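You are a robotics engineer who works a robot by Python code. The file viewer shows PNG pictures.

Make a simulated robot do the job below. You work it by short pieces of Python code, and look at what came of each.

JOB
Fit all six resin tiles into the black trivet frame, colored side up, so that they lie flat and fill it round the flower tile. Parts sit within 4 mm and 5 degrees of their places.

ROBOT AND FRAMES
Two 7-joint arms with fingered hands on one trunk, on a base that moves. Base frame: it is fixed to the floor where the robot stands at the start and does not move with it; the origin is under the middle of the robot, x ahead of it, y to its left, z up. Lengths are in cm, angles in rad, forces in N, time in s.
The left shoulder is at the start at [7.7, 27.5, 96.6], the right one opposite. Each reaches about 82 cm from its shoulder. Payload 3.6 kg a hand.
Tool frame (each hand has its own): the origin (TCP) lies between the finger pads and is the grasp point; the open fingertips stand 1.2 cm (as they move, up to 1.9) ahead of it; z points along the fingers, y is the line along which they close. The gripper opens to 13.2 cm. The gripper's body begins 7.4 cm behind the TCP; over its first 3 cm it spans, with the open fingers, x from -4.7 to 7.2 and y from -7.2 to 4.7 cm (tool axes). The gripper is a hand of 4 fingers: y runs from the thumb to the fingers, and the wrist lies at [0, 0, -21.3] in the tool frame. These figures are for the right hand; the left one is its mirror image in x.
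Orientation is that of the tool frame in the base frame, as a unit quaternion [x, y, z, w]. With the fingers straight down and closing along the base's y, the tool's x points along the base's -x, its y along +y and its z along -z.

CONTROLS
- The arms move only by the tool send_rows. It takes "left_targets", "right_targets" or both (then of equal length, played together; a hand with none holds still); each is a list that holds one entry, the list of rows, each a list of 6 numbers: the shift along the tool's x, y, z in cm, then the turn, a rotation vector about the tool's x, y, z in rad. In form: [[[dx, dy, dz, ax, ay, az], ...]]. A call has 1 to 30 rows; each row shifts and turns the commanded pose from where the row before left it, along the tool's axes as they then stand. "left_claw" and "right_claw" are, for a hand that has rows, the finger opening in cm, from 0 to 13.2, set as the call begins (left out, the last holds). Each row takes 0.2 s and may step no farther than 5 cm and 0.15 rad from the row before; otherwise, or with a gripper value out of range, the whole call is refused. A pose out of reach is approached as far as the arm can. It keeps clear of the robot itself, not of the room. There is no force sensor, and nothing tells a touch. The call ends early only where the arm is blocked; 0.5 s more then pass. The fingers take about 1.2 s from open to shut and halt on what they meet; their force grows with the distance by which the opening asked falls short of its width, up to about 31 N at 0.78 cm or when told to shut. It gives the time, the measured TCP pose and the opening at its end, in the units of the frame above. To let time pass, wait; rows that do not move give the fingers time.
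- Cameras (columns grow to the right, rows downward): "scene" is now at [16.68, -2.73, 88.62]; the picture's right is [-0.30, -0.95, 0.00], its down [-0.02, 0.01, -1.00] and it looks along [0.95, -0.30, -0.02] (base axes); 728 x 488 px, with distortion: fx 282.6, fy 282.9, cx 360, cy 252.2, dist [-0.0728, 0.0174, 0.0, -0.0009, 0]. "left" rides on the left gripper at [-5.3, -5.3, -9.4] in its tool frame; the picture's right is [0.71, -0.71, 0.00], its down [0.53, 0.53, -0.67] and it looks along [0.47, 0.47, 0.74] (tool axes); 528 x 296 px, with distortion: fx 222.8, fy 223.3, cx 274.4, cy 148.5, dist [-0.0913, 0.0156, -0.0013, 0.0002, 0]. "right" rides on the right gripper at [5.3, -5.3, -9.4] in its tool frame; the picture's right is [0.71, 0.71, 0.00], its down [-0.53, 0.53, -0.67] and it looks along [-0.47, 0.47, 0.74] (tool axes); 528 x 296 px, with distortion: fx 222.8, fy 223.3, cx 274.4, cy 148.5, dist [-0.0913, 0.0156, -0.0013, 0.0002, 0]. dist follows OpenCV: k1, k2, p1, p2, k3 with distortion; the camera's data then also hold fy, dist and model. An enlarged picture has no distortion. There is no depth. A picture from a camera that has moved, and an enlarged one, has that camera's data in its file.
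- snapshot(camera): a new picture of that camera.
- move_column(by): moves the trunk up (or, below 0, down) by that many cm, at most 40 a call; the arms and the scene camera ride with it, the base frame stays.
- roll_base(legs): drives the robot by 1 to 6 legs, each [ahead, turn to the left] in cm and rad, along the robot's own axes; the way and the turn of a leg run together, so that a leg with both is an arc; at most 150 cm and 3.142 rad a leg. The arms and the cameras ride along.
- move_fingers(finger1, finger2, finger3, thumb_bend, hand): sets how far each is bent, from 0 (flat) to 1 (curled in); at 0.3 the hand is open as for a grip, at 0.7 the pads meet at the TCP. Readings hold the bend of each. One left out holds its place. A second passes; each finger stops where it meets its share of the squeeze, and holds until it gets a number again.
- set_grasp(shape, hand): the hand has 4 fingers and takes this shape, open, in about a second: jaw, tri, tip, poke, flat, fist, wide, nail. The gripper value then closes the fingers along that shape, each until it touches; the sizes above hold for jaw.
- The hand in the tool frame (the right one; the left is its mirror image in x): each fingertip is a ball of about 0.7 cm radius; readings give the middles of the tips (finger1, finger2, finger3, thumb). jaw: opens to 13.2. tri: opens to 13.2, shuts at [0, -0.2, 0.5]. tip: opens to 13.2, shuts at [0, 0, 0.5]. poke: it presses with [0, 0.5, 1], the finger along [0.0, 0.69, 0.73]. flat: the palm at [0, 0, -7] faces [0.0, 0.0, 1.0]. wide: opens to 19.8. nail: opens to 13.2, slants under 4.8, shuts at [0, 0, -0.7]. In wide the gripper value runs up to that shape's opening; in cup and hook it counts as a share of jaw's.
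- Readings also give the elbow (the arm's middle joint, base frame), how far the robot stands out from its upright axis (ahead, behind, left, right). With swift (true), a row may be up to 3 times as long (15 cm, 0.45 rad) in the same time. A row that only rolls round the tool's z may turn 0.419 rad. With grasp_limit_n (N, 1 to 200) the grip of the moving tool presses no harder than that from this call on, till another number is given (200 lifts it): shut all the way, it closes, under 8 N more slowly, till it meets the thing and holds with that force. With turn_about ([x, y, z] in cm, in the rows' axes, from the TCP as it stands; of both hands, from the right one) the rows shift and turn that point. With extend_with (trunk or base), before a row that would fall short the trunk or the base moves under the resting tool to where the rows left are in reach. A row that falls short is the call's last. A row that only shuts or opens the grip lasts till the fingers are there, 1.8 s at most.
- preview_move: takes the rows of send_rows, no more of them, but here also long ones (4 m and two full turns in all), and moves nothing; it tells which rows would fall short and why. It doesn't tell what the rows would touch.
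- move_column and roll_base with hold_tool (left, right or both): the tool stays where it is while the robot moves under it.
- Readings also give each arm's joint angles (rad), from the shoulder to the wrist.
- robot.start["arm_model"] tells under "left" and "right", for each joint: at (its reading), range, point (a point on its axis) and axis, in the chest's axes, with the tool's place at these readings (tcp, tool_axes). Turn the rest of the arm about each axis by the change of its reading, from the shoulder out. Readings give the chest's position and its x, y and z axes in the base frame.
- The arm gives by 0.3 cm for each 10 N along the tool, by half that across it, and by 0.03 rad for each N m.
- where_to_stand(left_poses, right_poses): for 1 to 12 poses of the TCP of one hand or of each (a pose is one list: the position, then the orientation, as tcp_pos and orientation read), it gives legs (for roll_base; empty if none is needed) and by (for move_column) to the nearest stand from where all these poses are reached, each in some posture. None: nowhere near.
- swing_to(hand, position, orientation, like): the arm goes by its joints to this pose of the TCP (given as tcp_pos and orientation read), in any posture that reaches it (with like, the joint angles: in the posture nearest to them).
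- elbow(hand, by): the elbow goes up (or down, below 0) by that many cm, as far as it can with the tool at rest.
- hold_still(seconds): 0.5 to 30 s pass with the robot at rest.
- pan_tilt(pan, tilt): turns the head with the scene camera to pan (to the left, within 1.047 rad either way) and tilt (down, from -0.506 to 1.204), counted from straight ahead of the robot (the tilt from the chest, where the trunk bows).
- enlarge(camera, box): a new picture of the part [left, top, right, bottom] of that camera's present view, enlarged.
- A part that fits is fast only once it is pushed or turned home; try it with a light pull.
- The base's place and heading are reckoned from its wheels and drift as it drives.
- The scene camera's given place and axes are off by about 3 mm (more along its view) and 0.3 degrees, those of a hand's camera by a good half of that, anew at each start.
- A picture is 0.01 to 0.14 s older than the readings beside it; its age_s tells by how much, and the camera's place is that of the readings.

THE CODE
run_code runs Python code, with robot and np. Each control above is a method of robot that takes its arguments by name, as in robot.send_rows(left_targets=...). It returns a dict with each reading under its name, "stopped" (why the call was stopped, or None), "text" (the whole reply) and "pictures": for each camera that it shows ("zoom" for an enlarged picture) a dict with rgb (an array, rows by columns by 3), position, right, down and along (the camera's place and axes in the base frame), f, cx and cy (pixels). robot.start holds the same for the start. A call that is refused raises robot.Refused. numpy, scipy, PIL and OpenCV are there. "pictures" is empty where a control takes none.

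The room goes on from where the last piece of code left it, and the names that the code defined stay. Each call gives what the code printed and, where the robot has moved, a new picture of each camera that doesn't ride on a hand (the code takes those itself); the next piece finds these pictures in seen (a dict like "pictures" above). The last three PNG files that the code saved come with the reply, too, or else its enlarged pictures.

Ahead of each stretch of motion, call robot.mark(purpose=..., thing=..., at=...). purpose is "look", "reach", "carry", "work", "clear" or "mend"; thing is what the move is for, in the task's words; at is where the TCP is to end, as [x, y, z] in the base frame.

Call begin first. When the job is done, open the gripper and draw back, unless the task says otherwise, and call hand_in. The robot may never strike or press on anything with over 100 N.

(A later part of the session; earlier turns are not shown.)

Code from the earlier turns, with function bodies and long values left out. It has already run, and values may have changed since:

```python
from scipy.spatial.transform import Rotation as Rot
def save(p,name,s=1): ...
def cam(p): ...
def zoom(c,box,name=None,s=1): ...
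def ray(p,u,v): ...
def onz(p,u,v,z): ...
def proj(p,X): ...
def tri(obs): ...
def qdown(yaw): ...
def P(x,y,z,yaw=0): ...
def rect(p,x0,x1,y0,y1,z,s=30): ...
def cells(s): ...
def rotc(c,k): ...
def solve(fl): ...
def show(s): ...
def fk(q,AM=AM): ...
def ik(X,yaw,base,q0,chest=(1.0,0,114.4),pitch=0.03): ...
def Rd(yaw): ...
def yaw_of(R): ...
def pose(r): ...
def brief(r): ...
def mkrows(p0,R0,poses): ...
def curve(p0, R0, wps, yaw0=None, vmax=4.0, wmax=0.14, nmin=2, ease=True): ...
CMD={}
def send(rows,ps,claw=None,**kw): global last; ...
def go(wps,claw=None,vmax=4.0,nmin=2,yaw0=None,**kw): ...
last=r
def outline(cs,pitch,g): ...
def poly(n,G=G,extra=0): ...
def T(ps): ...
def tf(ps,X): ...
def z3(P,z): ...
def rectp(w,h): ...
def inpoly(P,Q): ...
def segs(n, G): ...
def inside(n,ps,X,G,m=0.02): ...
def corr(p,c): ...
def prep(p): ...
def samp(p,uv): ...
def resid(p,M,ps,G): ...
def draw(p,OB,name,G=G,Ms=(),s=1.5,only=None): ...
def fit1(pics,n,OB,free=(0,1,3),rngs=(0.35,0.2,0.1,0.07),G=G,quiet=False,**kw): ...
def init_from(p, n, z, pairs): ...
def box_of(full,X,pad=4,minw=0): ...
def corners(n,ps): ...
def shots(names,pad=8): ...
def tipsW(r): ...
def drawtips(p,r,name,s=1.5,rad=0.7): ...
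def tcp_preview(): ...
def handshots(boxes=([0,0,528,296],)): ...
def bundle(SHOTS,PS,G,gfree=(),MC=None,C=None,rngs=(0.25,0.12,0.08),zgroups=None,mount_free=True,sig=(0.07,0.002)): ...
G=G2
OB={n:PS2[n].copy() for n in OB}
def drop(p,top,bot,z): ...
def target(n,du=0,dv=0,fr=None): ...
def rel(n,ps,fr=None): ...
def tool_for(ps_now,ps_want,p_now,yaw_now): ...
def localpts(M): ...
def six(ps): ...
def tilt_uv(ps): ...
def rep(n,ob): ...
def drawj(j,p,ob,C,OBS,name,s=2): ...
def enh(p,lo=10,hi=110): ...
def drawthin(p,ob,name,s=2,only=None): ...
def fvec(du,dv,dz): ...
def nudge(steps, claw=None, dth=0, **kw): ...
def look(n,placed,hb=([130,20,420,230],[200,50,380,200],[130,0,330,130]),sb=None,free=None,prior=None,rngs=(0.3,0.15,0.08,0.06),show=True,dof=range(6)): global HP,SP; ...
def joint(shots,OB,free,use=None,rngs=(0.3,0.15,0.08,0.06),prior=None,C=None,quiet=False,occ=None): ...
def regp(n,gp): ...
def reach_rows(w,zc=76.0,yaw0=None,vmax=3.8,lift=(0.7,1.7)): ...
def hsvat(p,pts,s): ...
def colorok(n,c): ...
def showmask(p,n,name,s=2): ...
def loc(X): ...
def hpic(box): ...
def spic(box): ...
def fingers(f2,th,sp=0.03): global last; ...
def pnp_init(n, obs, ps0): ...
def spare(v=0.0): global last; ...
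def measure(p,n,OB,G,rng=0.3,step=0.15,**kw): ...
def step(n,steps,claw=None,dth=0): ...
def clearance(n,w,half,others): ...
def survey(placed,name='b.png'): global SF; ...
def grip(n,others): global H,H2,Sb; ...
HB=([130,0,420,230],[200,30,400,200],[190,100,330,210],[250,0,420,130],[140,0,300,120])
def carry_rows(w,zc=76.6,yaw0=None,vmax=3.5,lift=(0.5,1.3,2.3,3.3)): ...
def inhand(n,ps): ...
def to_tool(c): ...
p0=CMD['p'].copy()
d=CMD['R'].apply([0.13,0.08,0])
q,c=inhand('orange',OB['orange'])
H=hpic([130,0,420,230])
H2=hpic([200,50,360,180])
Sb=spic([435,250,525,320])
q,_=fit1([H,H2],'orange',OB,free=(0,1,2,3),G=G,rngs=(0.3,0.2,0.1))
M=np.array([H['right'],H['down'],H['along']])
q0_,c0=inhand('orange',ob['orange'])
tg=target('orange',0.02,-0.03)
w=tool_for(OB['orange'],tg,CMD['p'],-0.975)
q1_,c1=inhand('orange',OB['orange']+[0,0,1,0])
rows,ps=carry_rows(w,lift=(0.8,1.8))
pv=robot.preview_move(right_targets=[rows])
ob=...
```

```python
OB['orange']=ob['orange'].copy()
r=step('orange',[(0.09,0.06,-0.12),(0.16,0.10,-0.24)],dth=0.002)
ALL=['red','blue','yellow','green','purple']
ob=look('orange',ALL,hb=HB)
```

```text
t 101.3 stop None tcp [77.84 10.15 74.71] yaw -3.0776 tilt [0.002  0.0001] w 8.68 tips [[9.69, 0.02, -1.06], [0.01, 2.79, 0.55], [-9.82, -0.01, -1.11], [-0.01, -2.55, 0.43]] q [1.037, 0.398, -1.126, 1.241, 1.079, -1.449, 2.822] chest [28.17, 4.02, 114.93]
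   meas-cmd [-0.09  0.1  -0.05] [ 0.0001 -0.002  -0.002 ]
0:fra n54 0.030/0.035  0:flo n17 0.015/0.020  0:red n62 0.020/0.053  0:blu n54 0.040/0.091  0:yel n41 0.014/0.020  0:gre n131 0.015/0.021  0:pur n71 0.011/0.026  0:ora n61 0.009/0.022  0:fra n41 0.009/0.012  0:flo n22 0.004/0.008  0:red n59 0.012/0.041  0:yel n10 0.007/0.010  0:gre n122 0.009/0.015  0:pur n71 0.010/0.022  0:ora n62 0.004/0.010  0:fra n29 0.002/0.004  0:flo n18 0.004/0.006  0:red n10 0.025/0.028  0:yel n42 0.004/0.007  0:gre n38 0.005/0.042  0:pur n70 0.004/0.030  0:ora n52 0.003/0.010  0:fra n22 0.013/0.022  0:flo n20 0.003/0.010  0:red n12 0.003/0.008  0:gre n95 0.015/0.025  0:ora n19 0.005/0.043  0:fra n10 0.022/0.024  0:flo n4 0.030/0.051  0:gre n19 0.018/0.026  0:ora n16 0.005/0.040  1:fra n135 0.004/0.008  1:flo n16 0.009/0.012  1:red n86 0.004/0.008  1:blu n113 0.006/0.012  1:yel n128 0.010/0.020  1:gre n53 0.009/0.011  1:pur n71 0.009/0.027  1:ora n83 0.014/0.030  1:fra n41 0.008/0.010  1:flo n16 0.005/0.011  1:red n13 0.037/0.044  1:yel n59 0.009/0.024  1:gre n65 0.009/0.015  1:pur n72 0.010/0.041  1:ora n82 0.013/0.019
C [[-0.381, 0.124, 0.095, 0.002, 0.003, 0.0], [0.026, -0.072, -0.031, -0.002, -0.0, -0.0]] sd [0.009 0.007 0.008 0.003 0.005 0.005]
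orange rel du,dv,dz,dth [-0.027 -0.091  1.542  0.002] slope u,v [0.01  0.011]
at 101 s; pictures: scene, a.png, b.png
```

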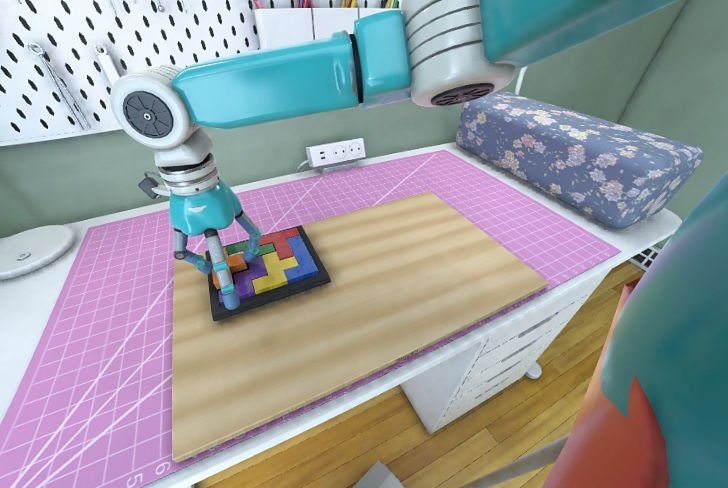

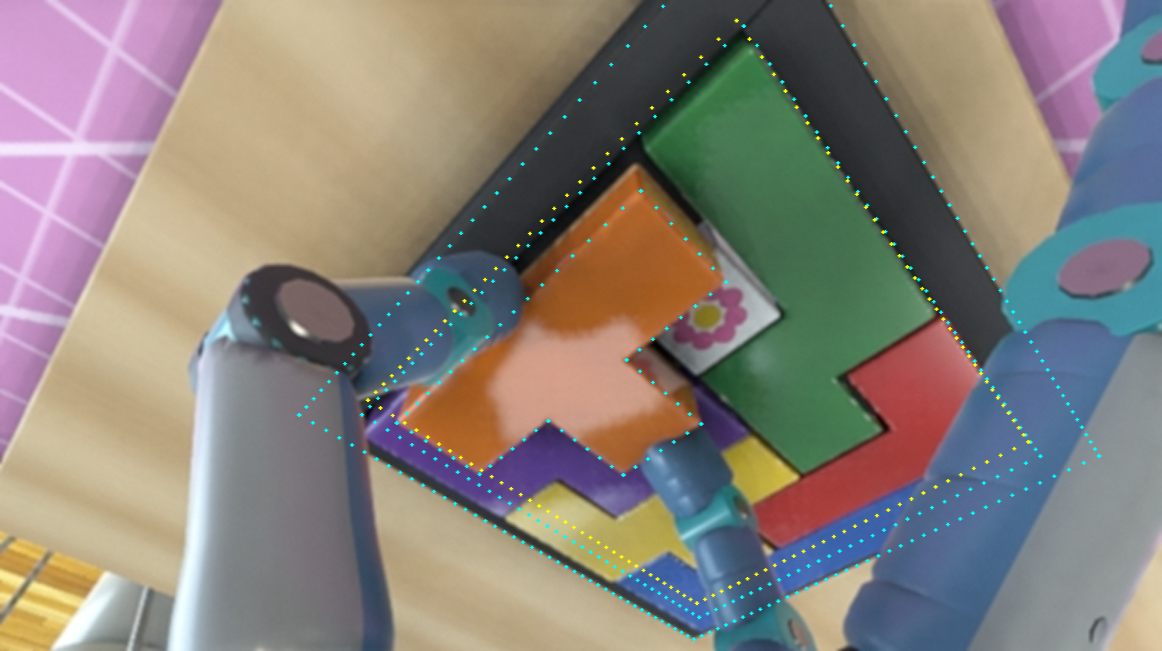

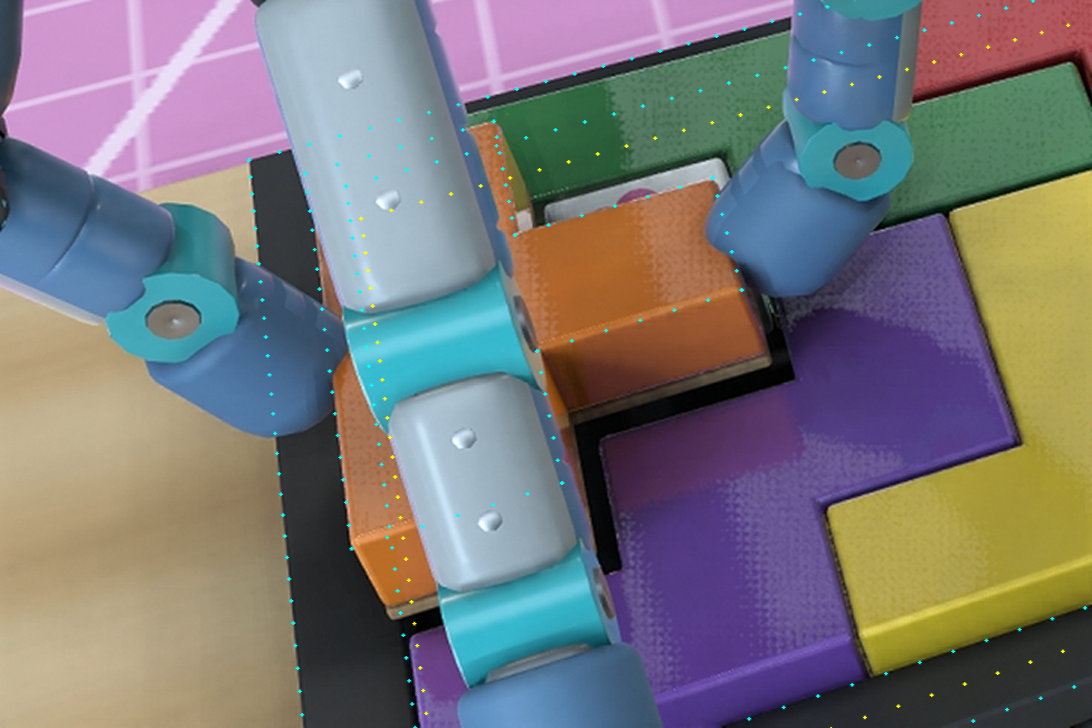

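```python
OB['orange']=ob['orange'].copy()
r=step('orange',[(0.02,0.025,-0.1),(0.02,0.025,-0.28),(0.06,0.025,-0.43),(0.07,0.025,-0.55)])
ob=look('orange',ALL,hb=HB)
```

```text
t 102.4 stop None tcp [77.79 10.1  74.25] yaw -3.0776 tilt [0.0019 0.0021] w 8.68 tips [[9.69, 0.02, -1.06], [0.01, 2.79, 0.55], [-9.82, -0.01, -1.11], [-0.01, -2.55, 0.43]] q [1.03, 0.393, -1.127, 1.23, 1.073, -1.438, 2.817] chest [28.17, 4.02, 114.93]
   meas-cmd [-0.17  0.12  0.04] [ 0.0021 -0.0019 -0.002 ]
0:fra n48 0.028/0.032  0:flo n20 0.018/0.022  0:red n55 0.026/0.055  0:blu n36 0.017/0.066  0:yel n43 0.008/0.018  0:gre n130 0.014/0.019  0:pur n60 0.014/0.027  0:ora n63 0.007/0.025  0:fra n39 0.010/0.014  0:flo n23 0.006/0.008  0:red n45 0.013/0.040  0:yel n9 0.006/0.006  0:gre n129 0.009/0.021  0:pur n60 0.008/0.024  0:ora n58 0.003/0.011  0:fra n26 0.004/0.005  0:flo n16 0.002/0.003  0:red n9 0.025/0.032  0:yel n30 0.004/0.006  0:gre n35 0.005/0.019  0:pur n58 0.004/0.014  0:ora n51 0.005/0.011  0:fra n30 0.011/0.017  0:flo n15 0.005/0.011  0:red n8 0.003/0.006  0:gre n88 0.013/0.027  0:ora n15 0.004/0.012  0:fra n10 0.009/0.013  0:flo n4 0.029/0.049  0:gre n17 0.025/0.031  0:ora n12 0.005/0.015  1:fra n135 0.005/0.008  1:flo n16 0.010/0.012  1:red n84 0.004/0.008  1:blu n113 0.006/0.011  1:yel n128 0.011/0.016  1:gre n58 0.010/0.013  1:pur n63 0.011/0.023  1:ora n70 0.007/0.020  1:fra n42 0.007/0.010  1:flo n16 0.007/0.008  1:red n16 0.030/0.037  1:yel n64 0.007/0.029  1:gre n74 0.008/0.013  1:pur n61 0.020/0.047  1:ora n74 0.010/0.021
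C [[-0.237, 0.139, 0.132, 0.003, 0.002, 0.0], [0.023, -0.091, -0.01, -0.002, -0.0, -0.0]] sd [0.01  0.006 0.008 0.002 0.005 0.004]
orange rel du,dv,dz,dth [ 0.053 -0.061  0.986 -0.002] slope u,v [0.009 0.006]
at 102 s; pictures: scene, a.png, b.png
```

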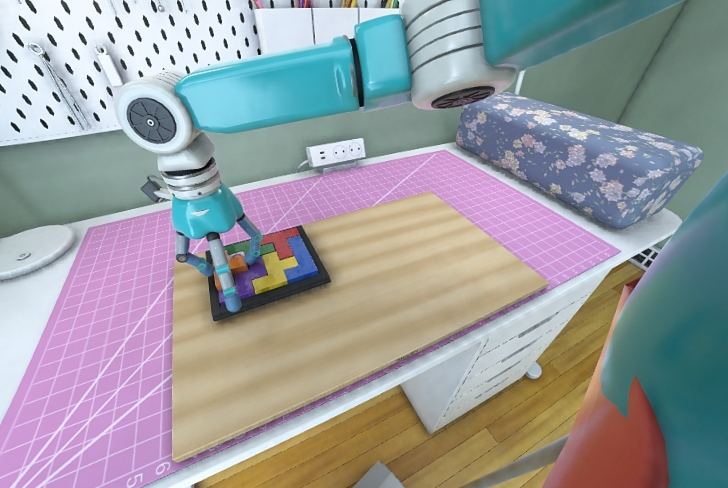

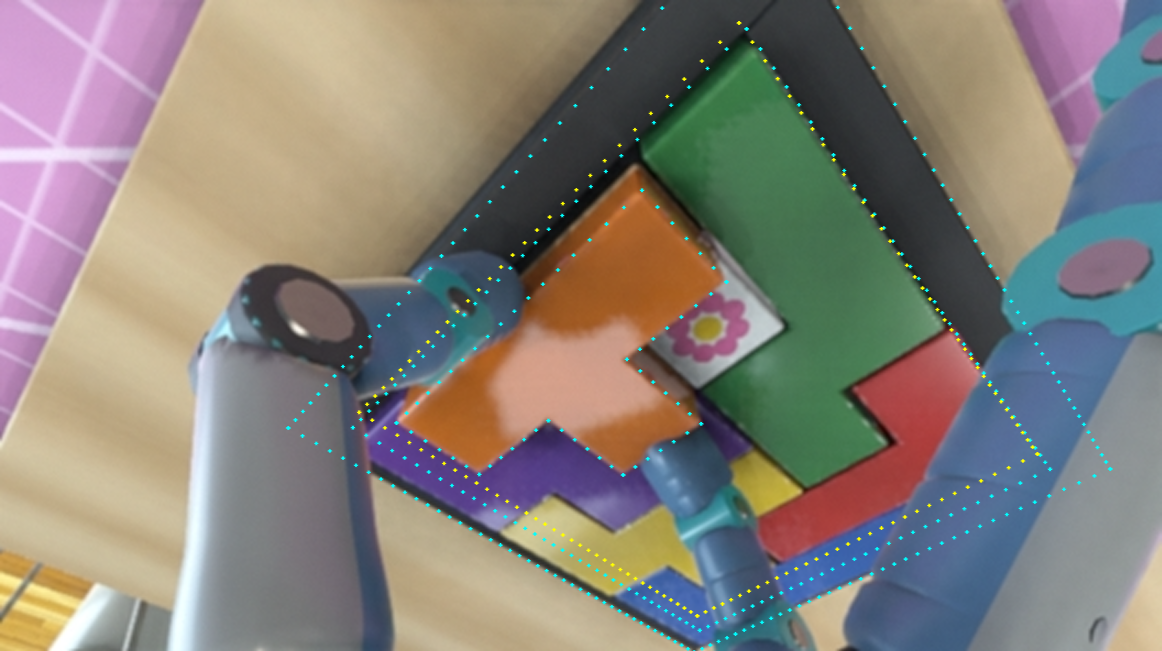

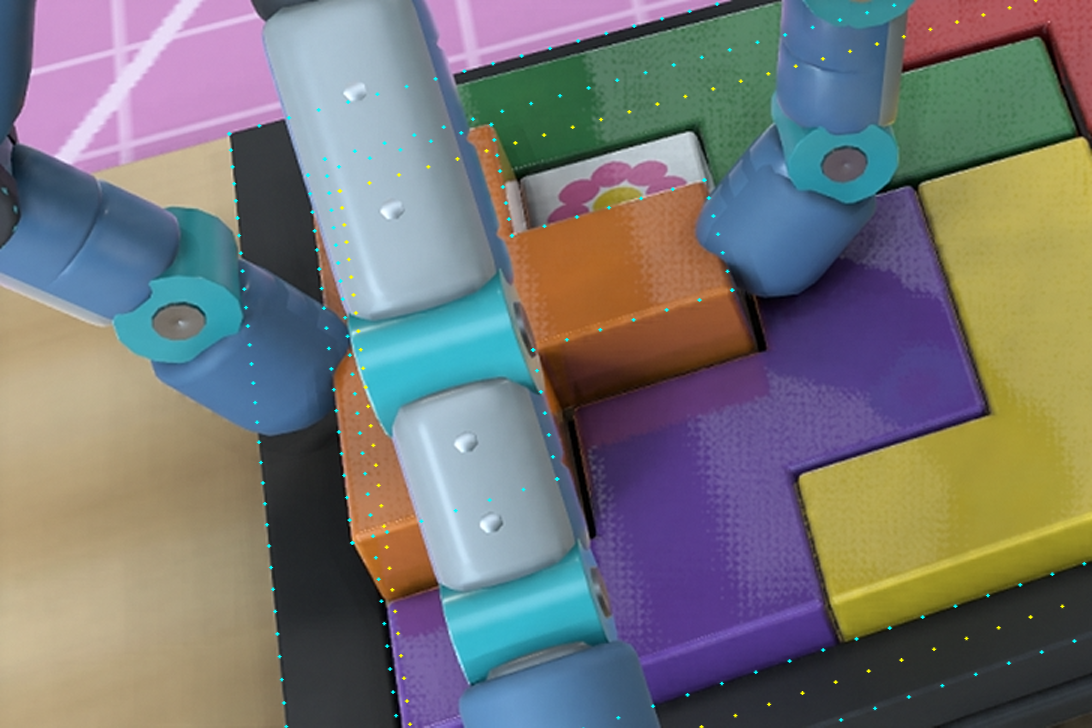

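```python
OB['orange']=ob['orange'].copy()
r=step('orange',[(-0.01,0,-0.1)])
robot.mark(purpose='clear',thing='orange tile',at=[float(CMD['p'][0]),float(CMD['p'][1]),76.0])
r=nudge([(0,0,0)],claw=5.1)
OB['orange']=target('orange',0.03,-0.05)
Sq=spic([195,235,285,300]);drawthin(Sq,OB,'c.png',1.5,only=['orange'])
H=hpic([150,0,420,200]);save(H,'a.png',2)
```

```text
t 102.9 stop None tcp [77.96 10.23 74.23] yaw -3.0776 tilt [0.002  0.0001] w 8.68 tips [[9.69, 0.02, -1.06], [0.01, 2.79, 0.55], [-9.82, -0.01, -1.11], [-0.01, -2.55, 0.43]] q [1.03, 0.391, -1.127, 1.223, 1.073, -1.438, 2.813] chest [28.15, 4.01, 114.94]
   meas-cmd [0.01 0.24 0.12] [ 0.0001 -0.002  -0.002 ]
t 104.2 stop None tcp [77.92 10.11 74.12] yaw -3.0775 tilt [ 0.0021 -0.0019] w 5.07 tips [[9.71, -0.01, -0.99], [0.02, 2.98, 0.41], [-9.85, 0.0, -1.26], [-0.02, -3.04, 0.36]] q [1.03, 0.389, -1.127, 1.222, 1.073, -1.438, 2.813] chest [28.14, 4.02, 114.94]
   meas-cmd [-0.03  0.12  0.01] [-0.0019 -0.0021 -0.002 ]
at 104 s; pictures: scene, c.png, a.png
```

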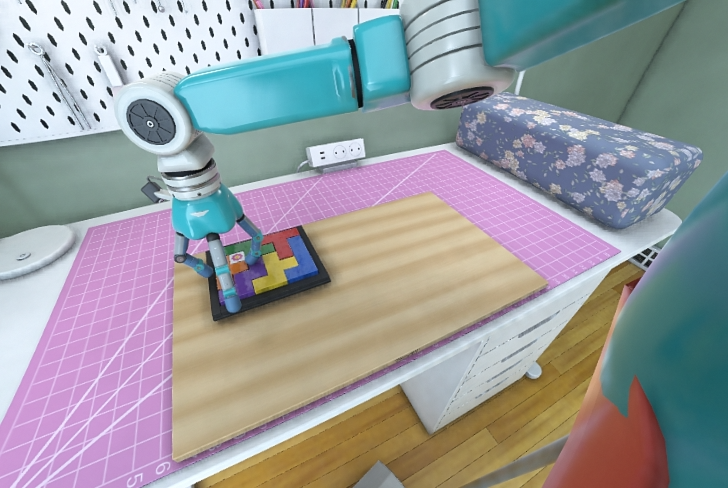

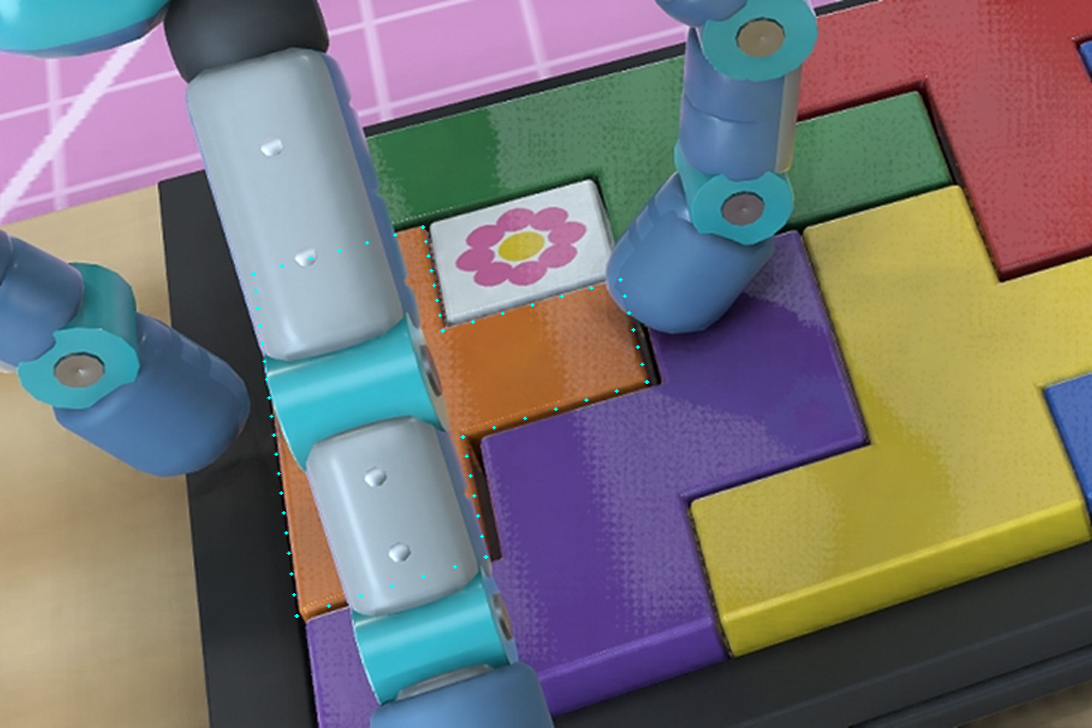

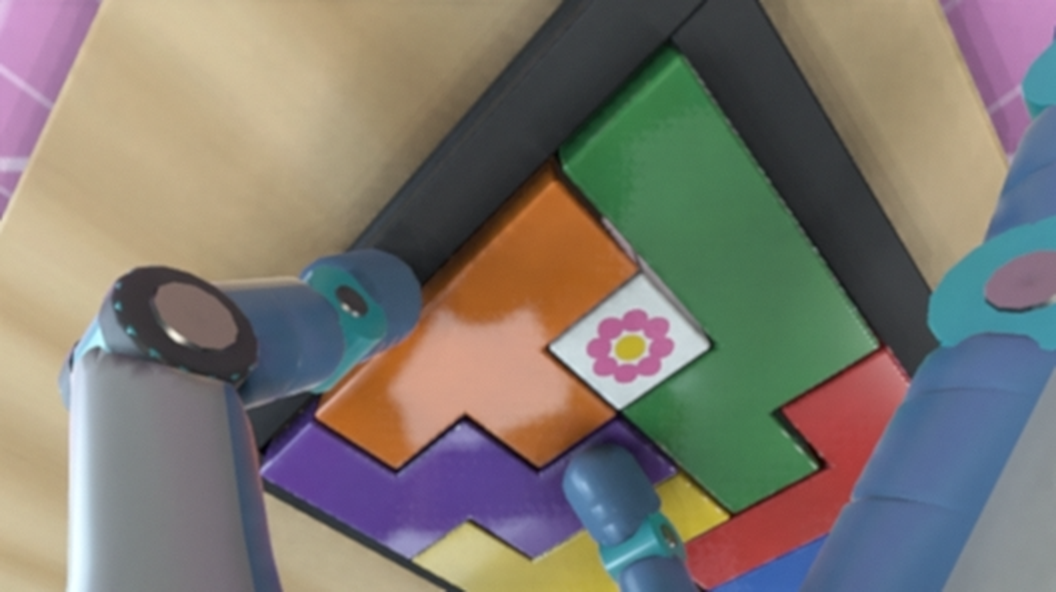

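```python
robot.mark(purpose='clear',thing='orange tile',at=[69,-8,91])
r=nudge([(0,0,0.6),(0,0,1.6)])
p0=CMD['p'].copy()
r=go([(p0[0]-0.5,p0[1]-1,80,-2.95),(69,-8,91,-1.9)],claw=13.2,yaw0=-3.077)
ALL6=ALL+['orange']
ob,C_,OBS=survey(ALL6,'c.png')
save(SF[0],'b.png',1.5)
HF=[hpic([150,0,400,170])];save(HF[0],'a.png',2)
fr={m:range(6) for m in ALL6};fr['frame']=(0,1,3)
r2=robot.snapshot(camera='right');save(r2['pictures']['right'],'a.png',2)
ob6,_,_=joint([SF],{m:ob[m] for m in ['frame','flower']+ALL6},{m:(0,1,2,3) for m in ALL6},rngs=(0.1,0.07,0.05))
for m in ALL6: rep(m,ob6)
```

```text
t 105.2 stop None tcp [77.9  10.09 75.8 ] yaw -3.0775 tilt [0.006  0.0002] w 5.11 tips [[9.71, -0.01, -0.99], [0.01, 3.14, 0.55], [-9.72, -0.02, -1.02], [-0.02, -3.21, 0.49]] q [1.04, 0.41, -1.112, 1.267, 1.082, -1.47, 2.831] chest [28.17, 4.02, 114.93]
   meas-cmd [-0.05  0.1   0.09] [ 0.0002 -0.006  -0.002 ]
t 107.8 stop None tcp [68.88 -7.92 90.97] yaw -1.8974 tilt [ 0.0051 -0.0037] w 13.12 tips [[9.71, -0.01, -0.99], [-0.06, 7.34, 0.49], [-9.59, 0.04, -1.0], [-0.05, -7.31, 0.68]] q [0.988, 1.119, -0.949, 2.253, 1.419, -1.644, 1.953] chest [28.16, 4.01, 114.93]
   meas-cmd [-0.12  0.08 -0.03] [-0.0037 -0.0051  0.0026]
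0:fra n156 0.004/0.007  0:flo n28 0.004/0.006  0:red n93 0.009/0.012  0:blu n113 0.007/0.011  0:yel n128 0.010/0.013  0:gre n98 0.009/0.012  0:pur n114 0.010/0.015  0:ora n75 0.005/0.009  0:fra n57 0.003/0.004  0:flo n9 0.004/0.006  0:red n116 0.007/0.018  0:blu n111 0.002/0.021  0:yel n77 0.002/0.004  0:gre n76 0.005/0.010  0:pur n38 0.004/0.006  0:ora n17 0.009/0.023  0:fra n41 0.005/0.008  0:red n27 0.006/0.034  0:blu n82 0.006/0.023  0:yel n120 0.006/0.023  0:gre n26 0.018/0.027  0:pur n15 0.011/0.015  0:fra n64 0.003/0.005  0:flo n38 0.004/0.006  0:red n33 0.021/0.037  0:yel n100 0.005/0.019  0:gre n137 0.006/0.014  0:pur n87 0.004/0.007  0:ora n98 0.002/0.010  0:fra n63 0.004/0.008  0:yel n65 0.010/0.029  0:pur n94 0.008/0.027  0:ora n59 0.004/0.019
C [[0.0, -0.059, -0.046, -0.001, 0.0, -0.001]] sd [0.01  0.007 0.002 0.01  0.007 0.001]
red rel du,dv,dz,dth [ 0.018  0.064 -0.011 -0.006] slope u,v [-0.  0.]
blue rel du,dv,dz,dth [-0.025 -0.031 -0.     0.001] slope u,v [-0.  0.]
yellow rel du,dv,dz,dth [ 0.048 -0.099 -0.     0.001] slope u,v [-0.  0.]
green rel du,dv,dz,dth [-0.011 -0.014 -0.    -0.011] slope u,v [-0.  0.]
purple rel du,dv,dz,dth [ 0.109 -0.075 -0.    -0.   ] slope u,v [-0.  0.]
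orange rel du,dv,dz,dth [ 0.054 -0.03  -0.     0.002] slope u,v [-0.  0.]
flower rel du,dv,dz,dth [-0.002 -0.025 -0.    -0.002] slope u,v [-0.  0.]
0:fra n156 0.004/0.007  0:flo n19 0.005/0.008  0:red n93 0.008/0.012  0:blu n117 0.005/0.010  0:yel n99 0.010/0.013  0:gre n98 0.008/0.012  0:pur n114 0.010/0.021  0:ora n74 0.003/0.006  0:fra n57 0.002/0.003  0:flo n9 0.004/0.006  0:red n116 0.006/0.012  0:blu n111 0.003/0.014  0:yel n53 0.002/0.003  0:gre n75 0.004/0.011  0:pur n37 0.002/0.005  0:ora n16 0.003/0.007  0:fra n41 0.006/0.009  0:red n27 0.004/0.016  0:blu n86 0.005/0.020  0:yel n91 0.005/0.026  0:gre n24 0.016/0.025  0:pur n15 0.011/0.017  0:fra n64 0.002/0.005  0:flo n29 0.004/0.007  0:red n33 0.013/0.031  0:yel n91 0.003/0.020  0:gre n137 0.006/0.013  0:pur n79 0.003/0.004  0:ora n100 0.003/0.006  0:fra n63 0.005/0.009  0:yel n56 0.006/0.030  0:pur n93 0.008/0.033  0:ora n59 0.002/0.007
C [[0.005, -0.049, -0.039, -0.001, 0.0, -0.0]] sd [0.117 0.01  0.084 0.002 0.082 0.014]
red rel du,dv,dz,dth [-0.005 -0.105  0.11  -0.006] slope u,v [-0.  0.]
blue rel du,dv,dz,dth [-0.042 -0.105  0.063  0.001] slope u,v [-0.  0.]
yellow rel du,dv,dz,dth [ 0.051 -0.081 -0.017  0.002] slope u,v [-0.  0.]
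green rel du,dv,dz,dth [-0.011 -0.03   0.012 -0.012] slope u,v [-0.  0.]
purple rel du,dv,dz,dth [ 0.103 -0.024 -0.046 -0.001] slope u,v [-0.  0.]
orange rel du,dv,dz,dth [ 0.089 -0.22   0.151  0.002] slope u,v [-0.  0.]
at 108 s; pictures: scene, c.png, b.png, a.png
```

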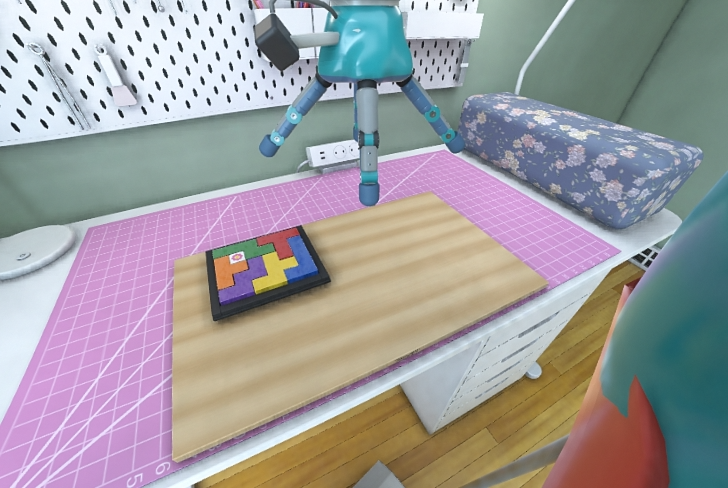

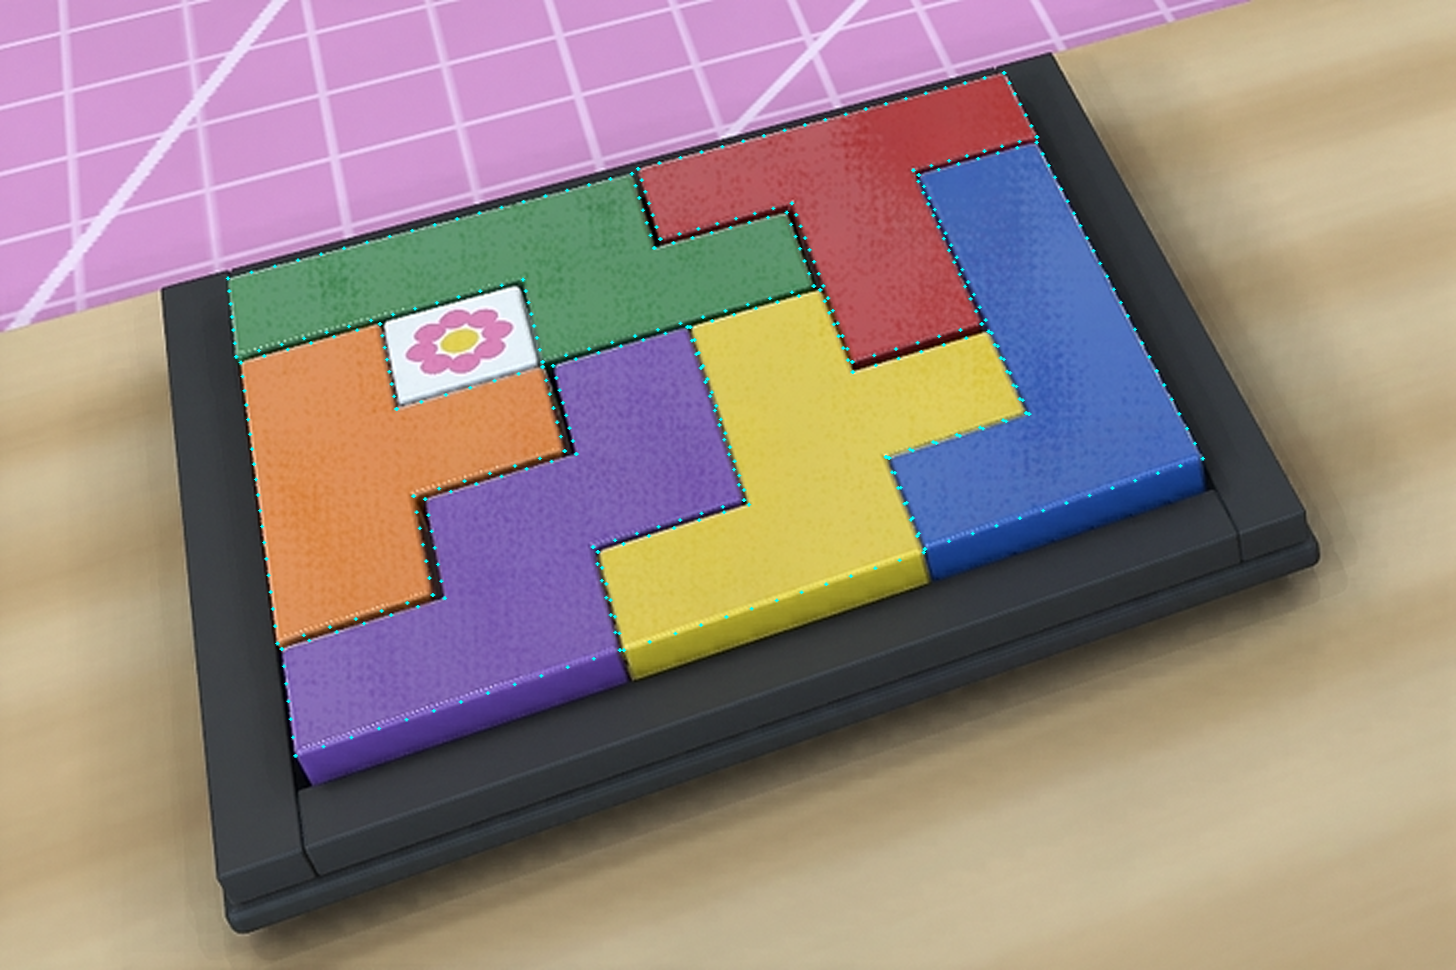

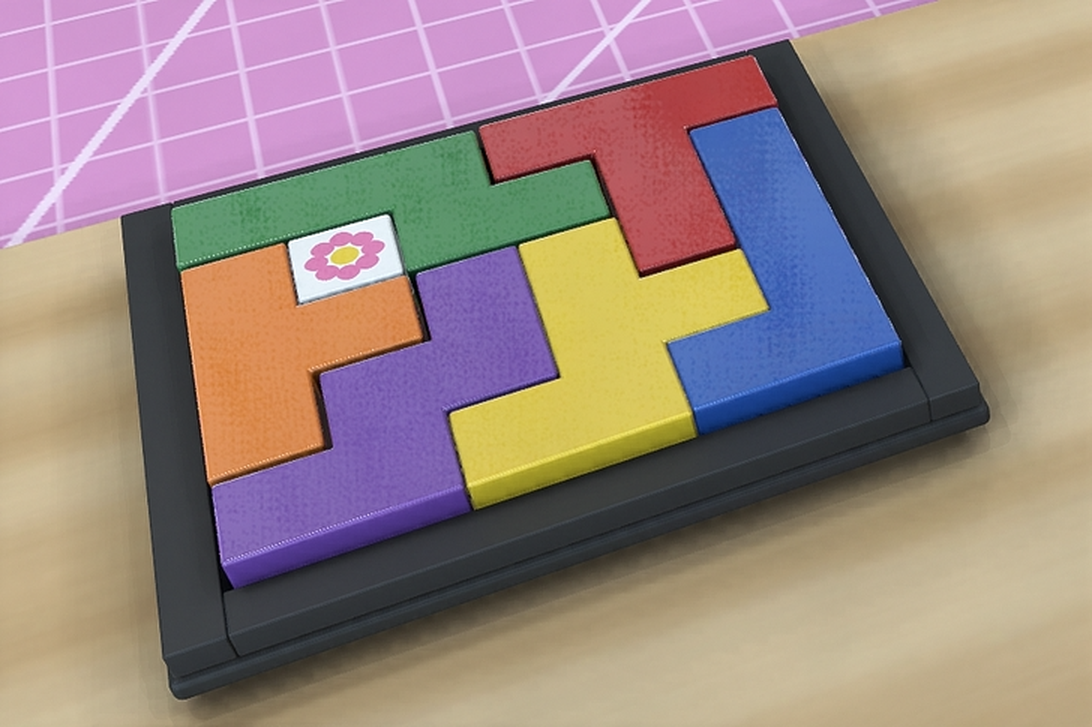

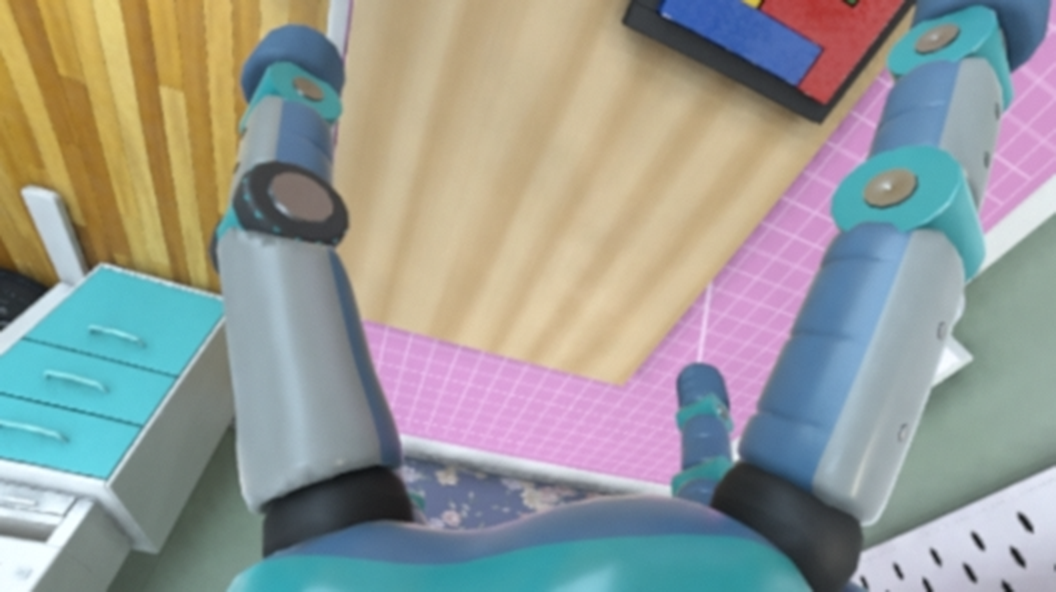

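Request:
hand_in()

```text
Handed in.
```

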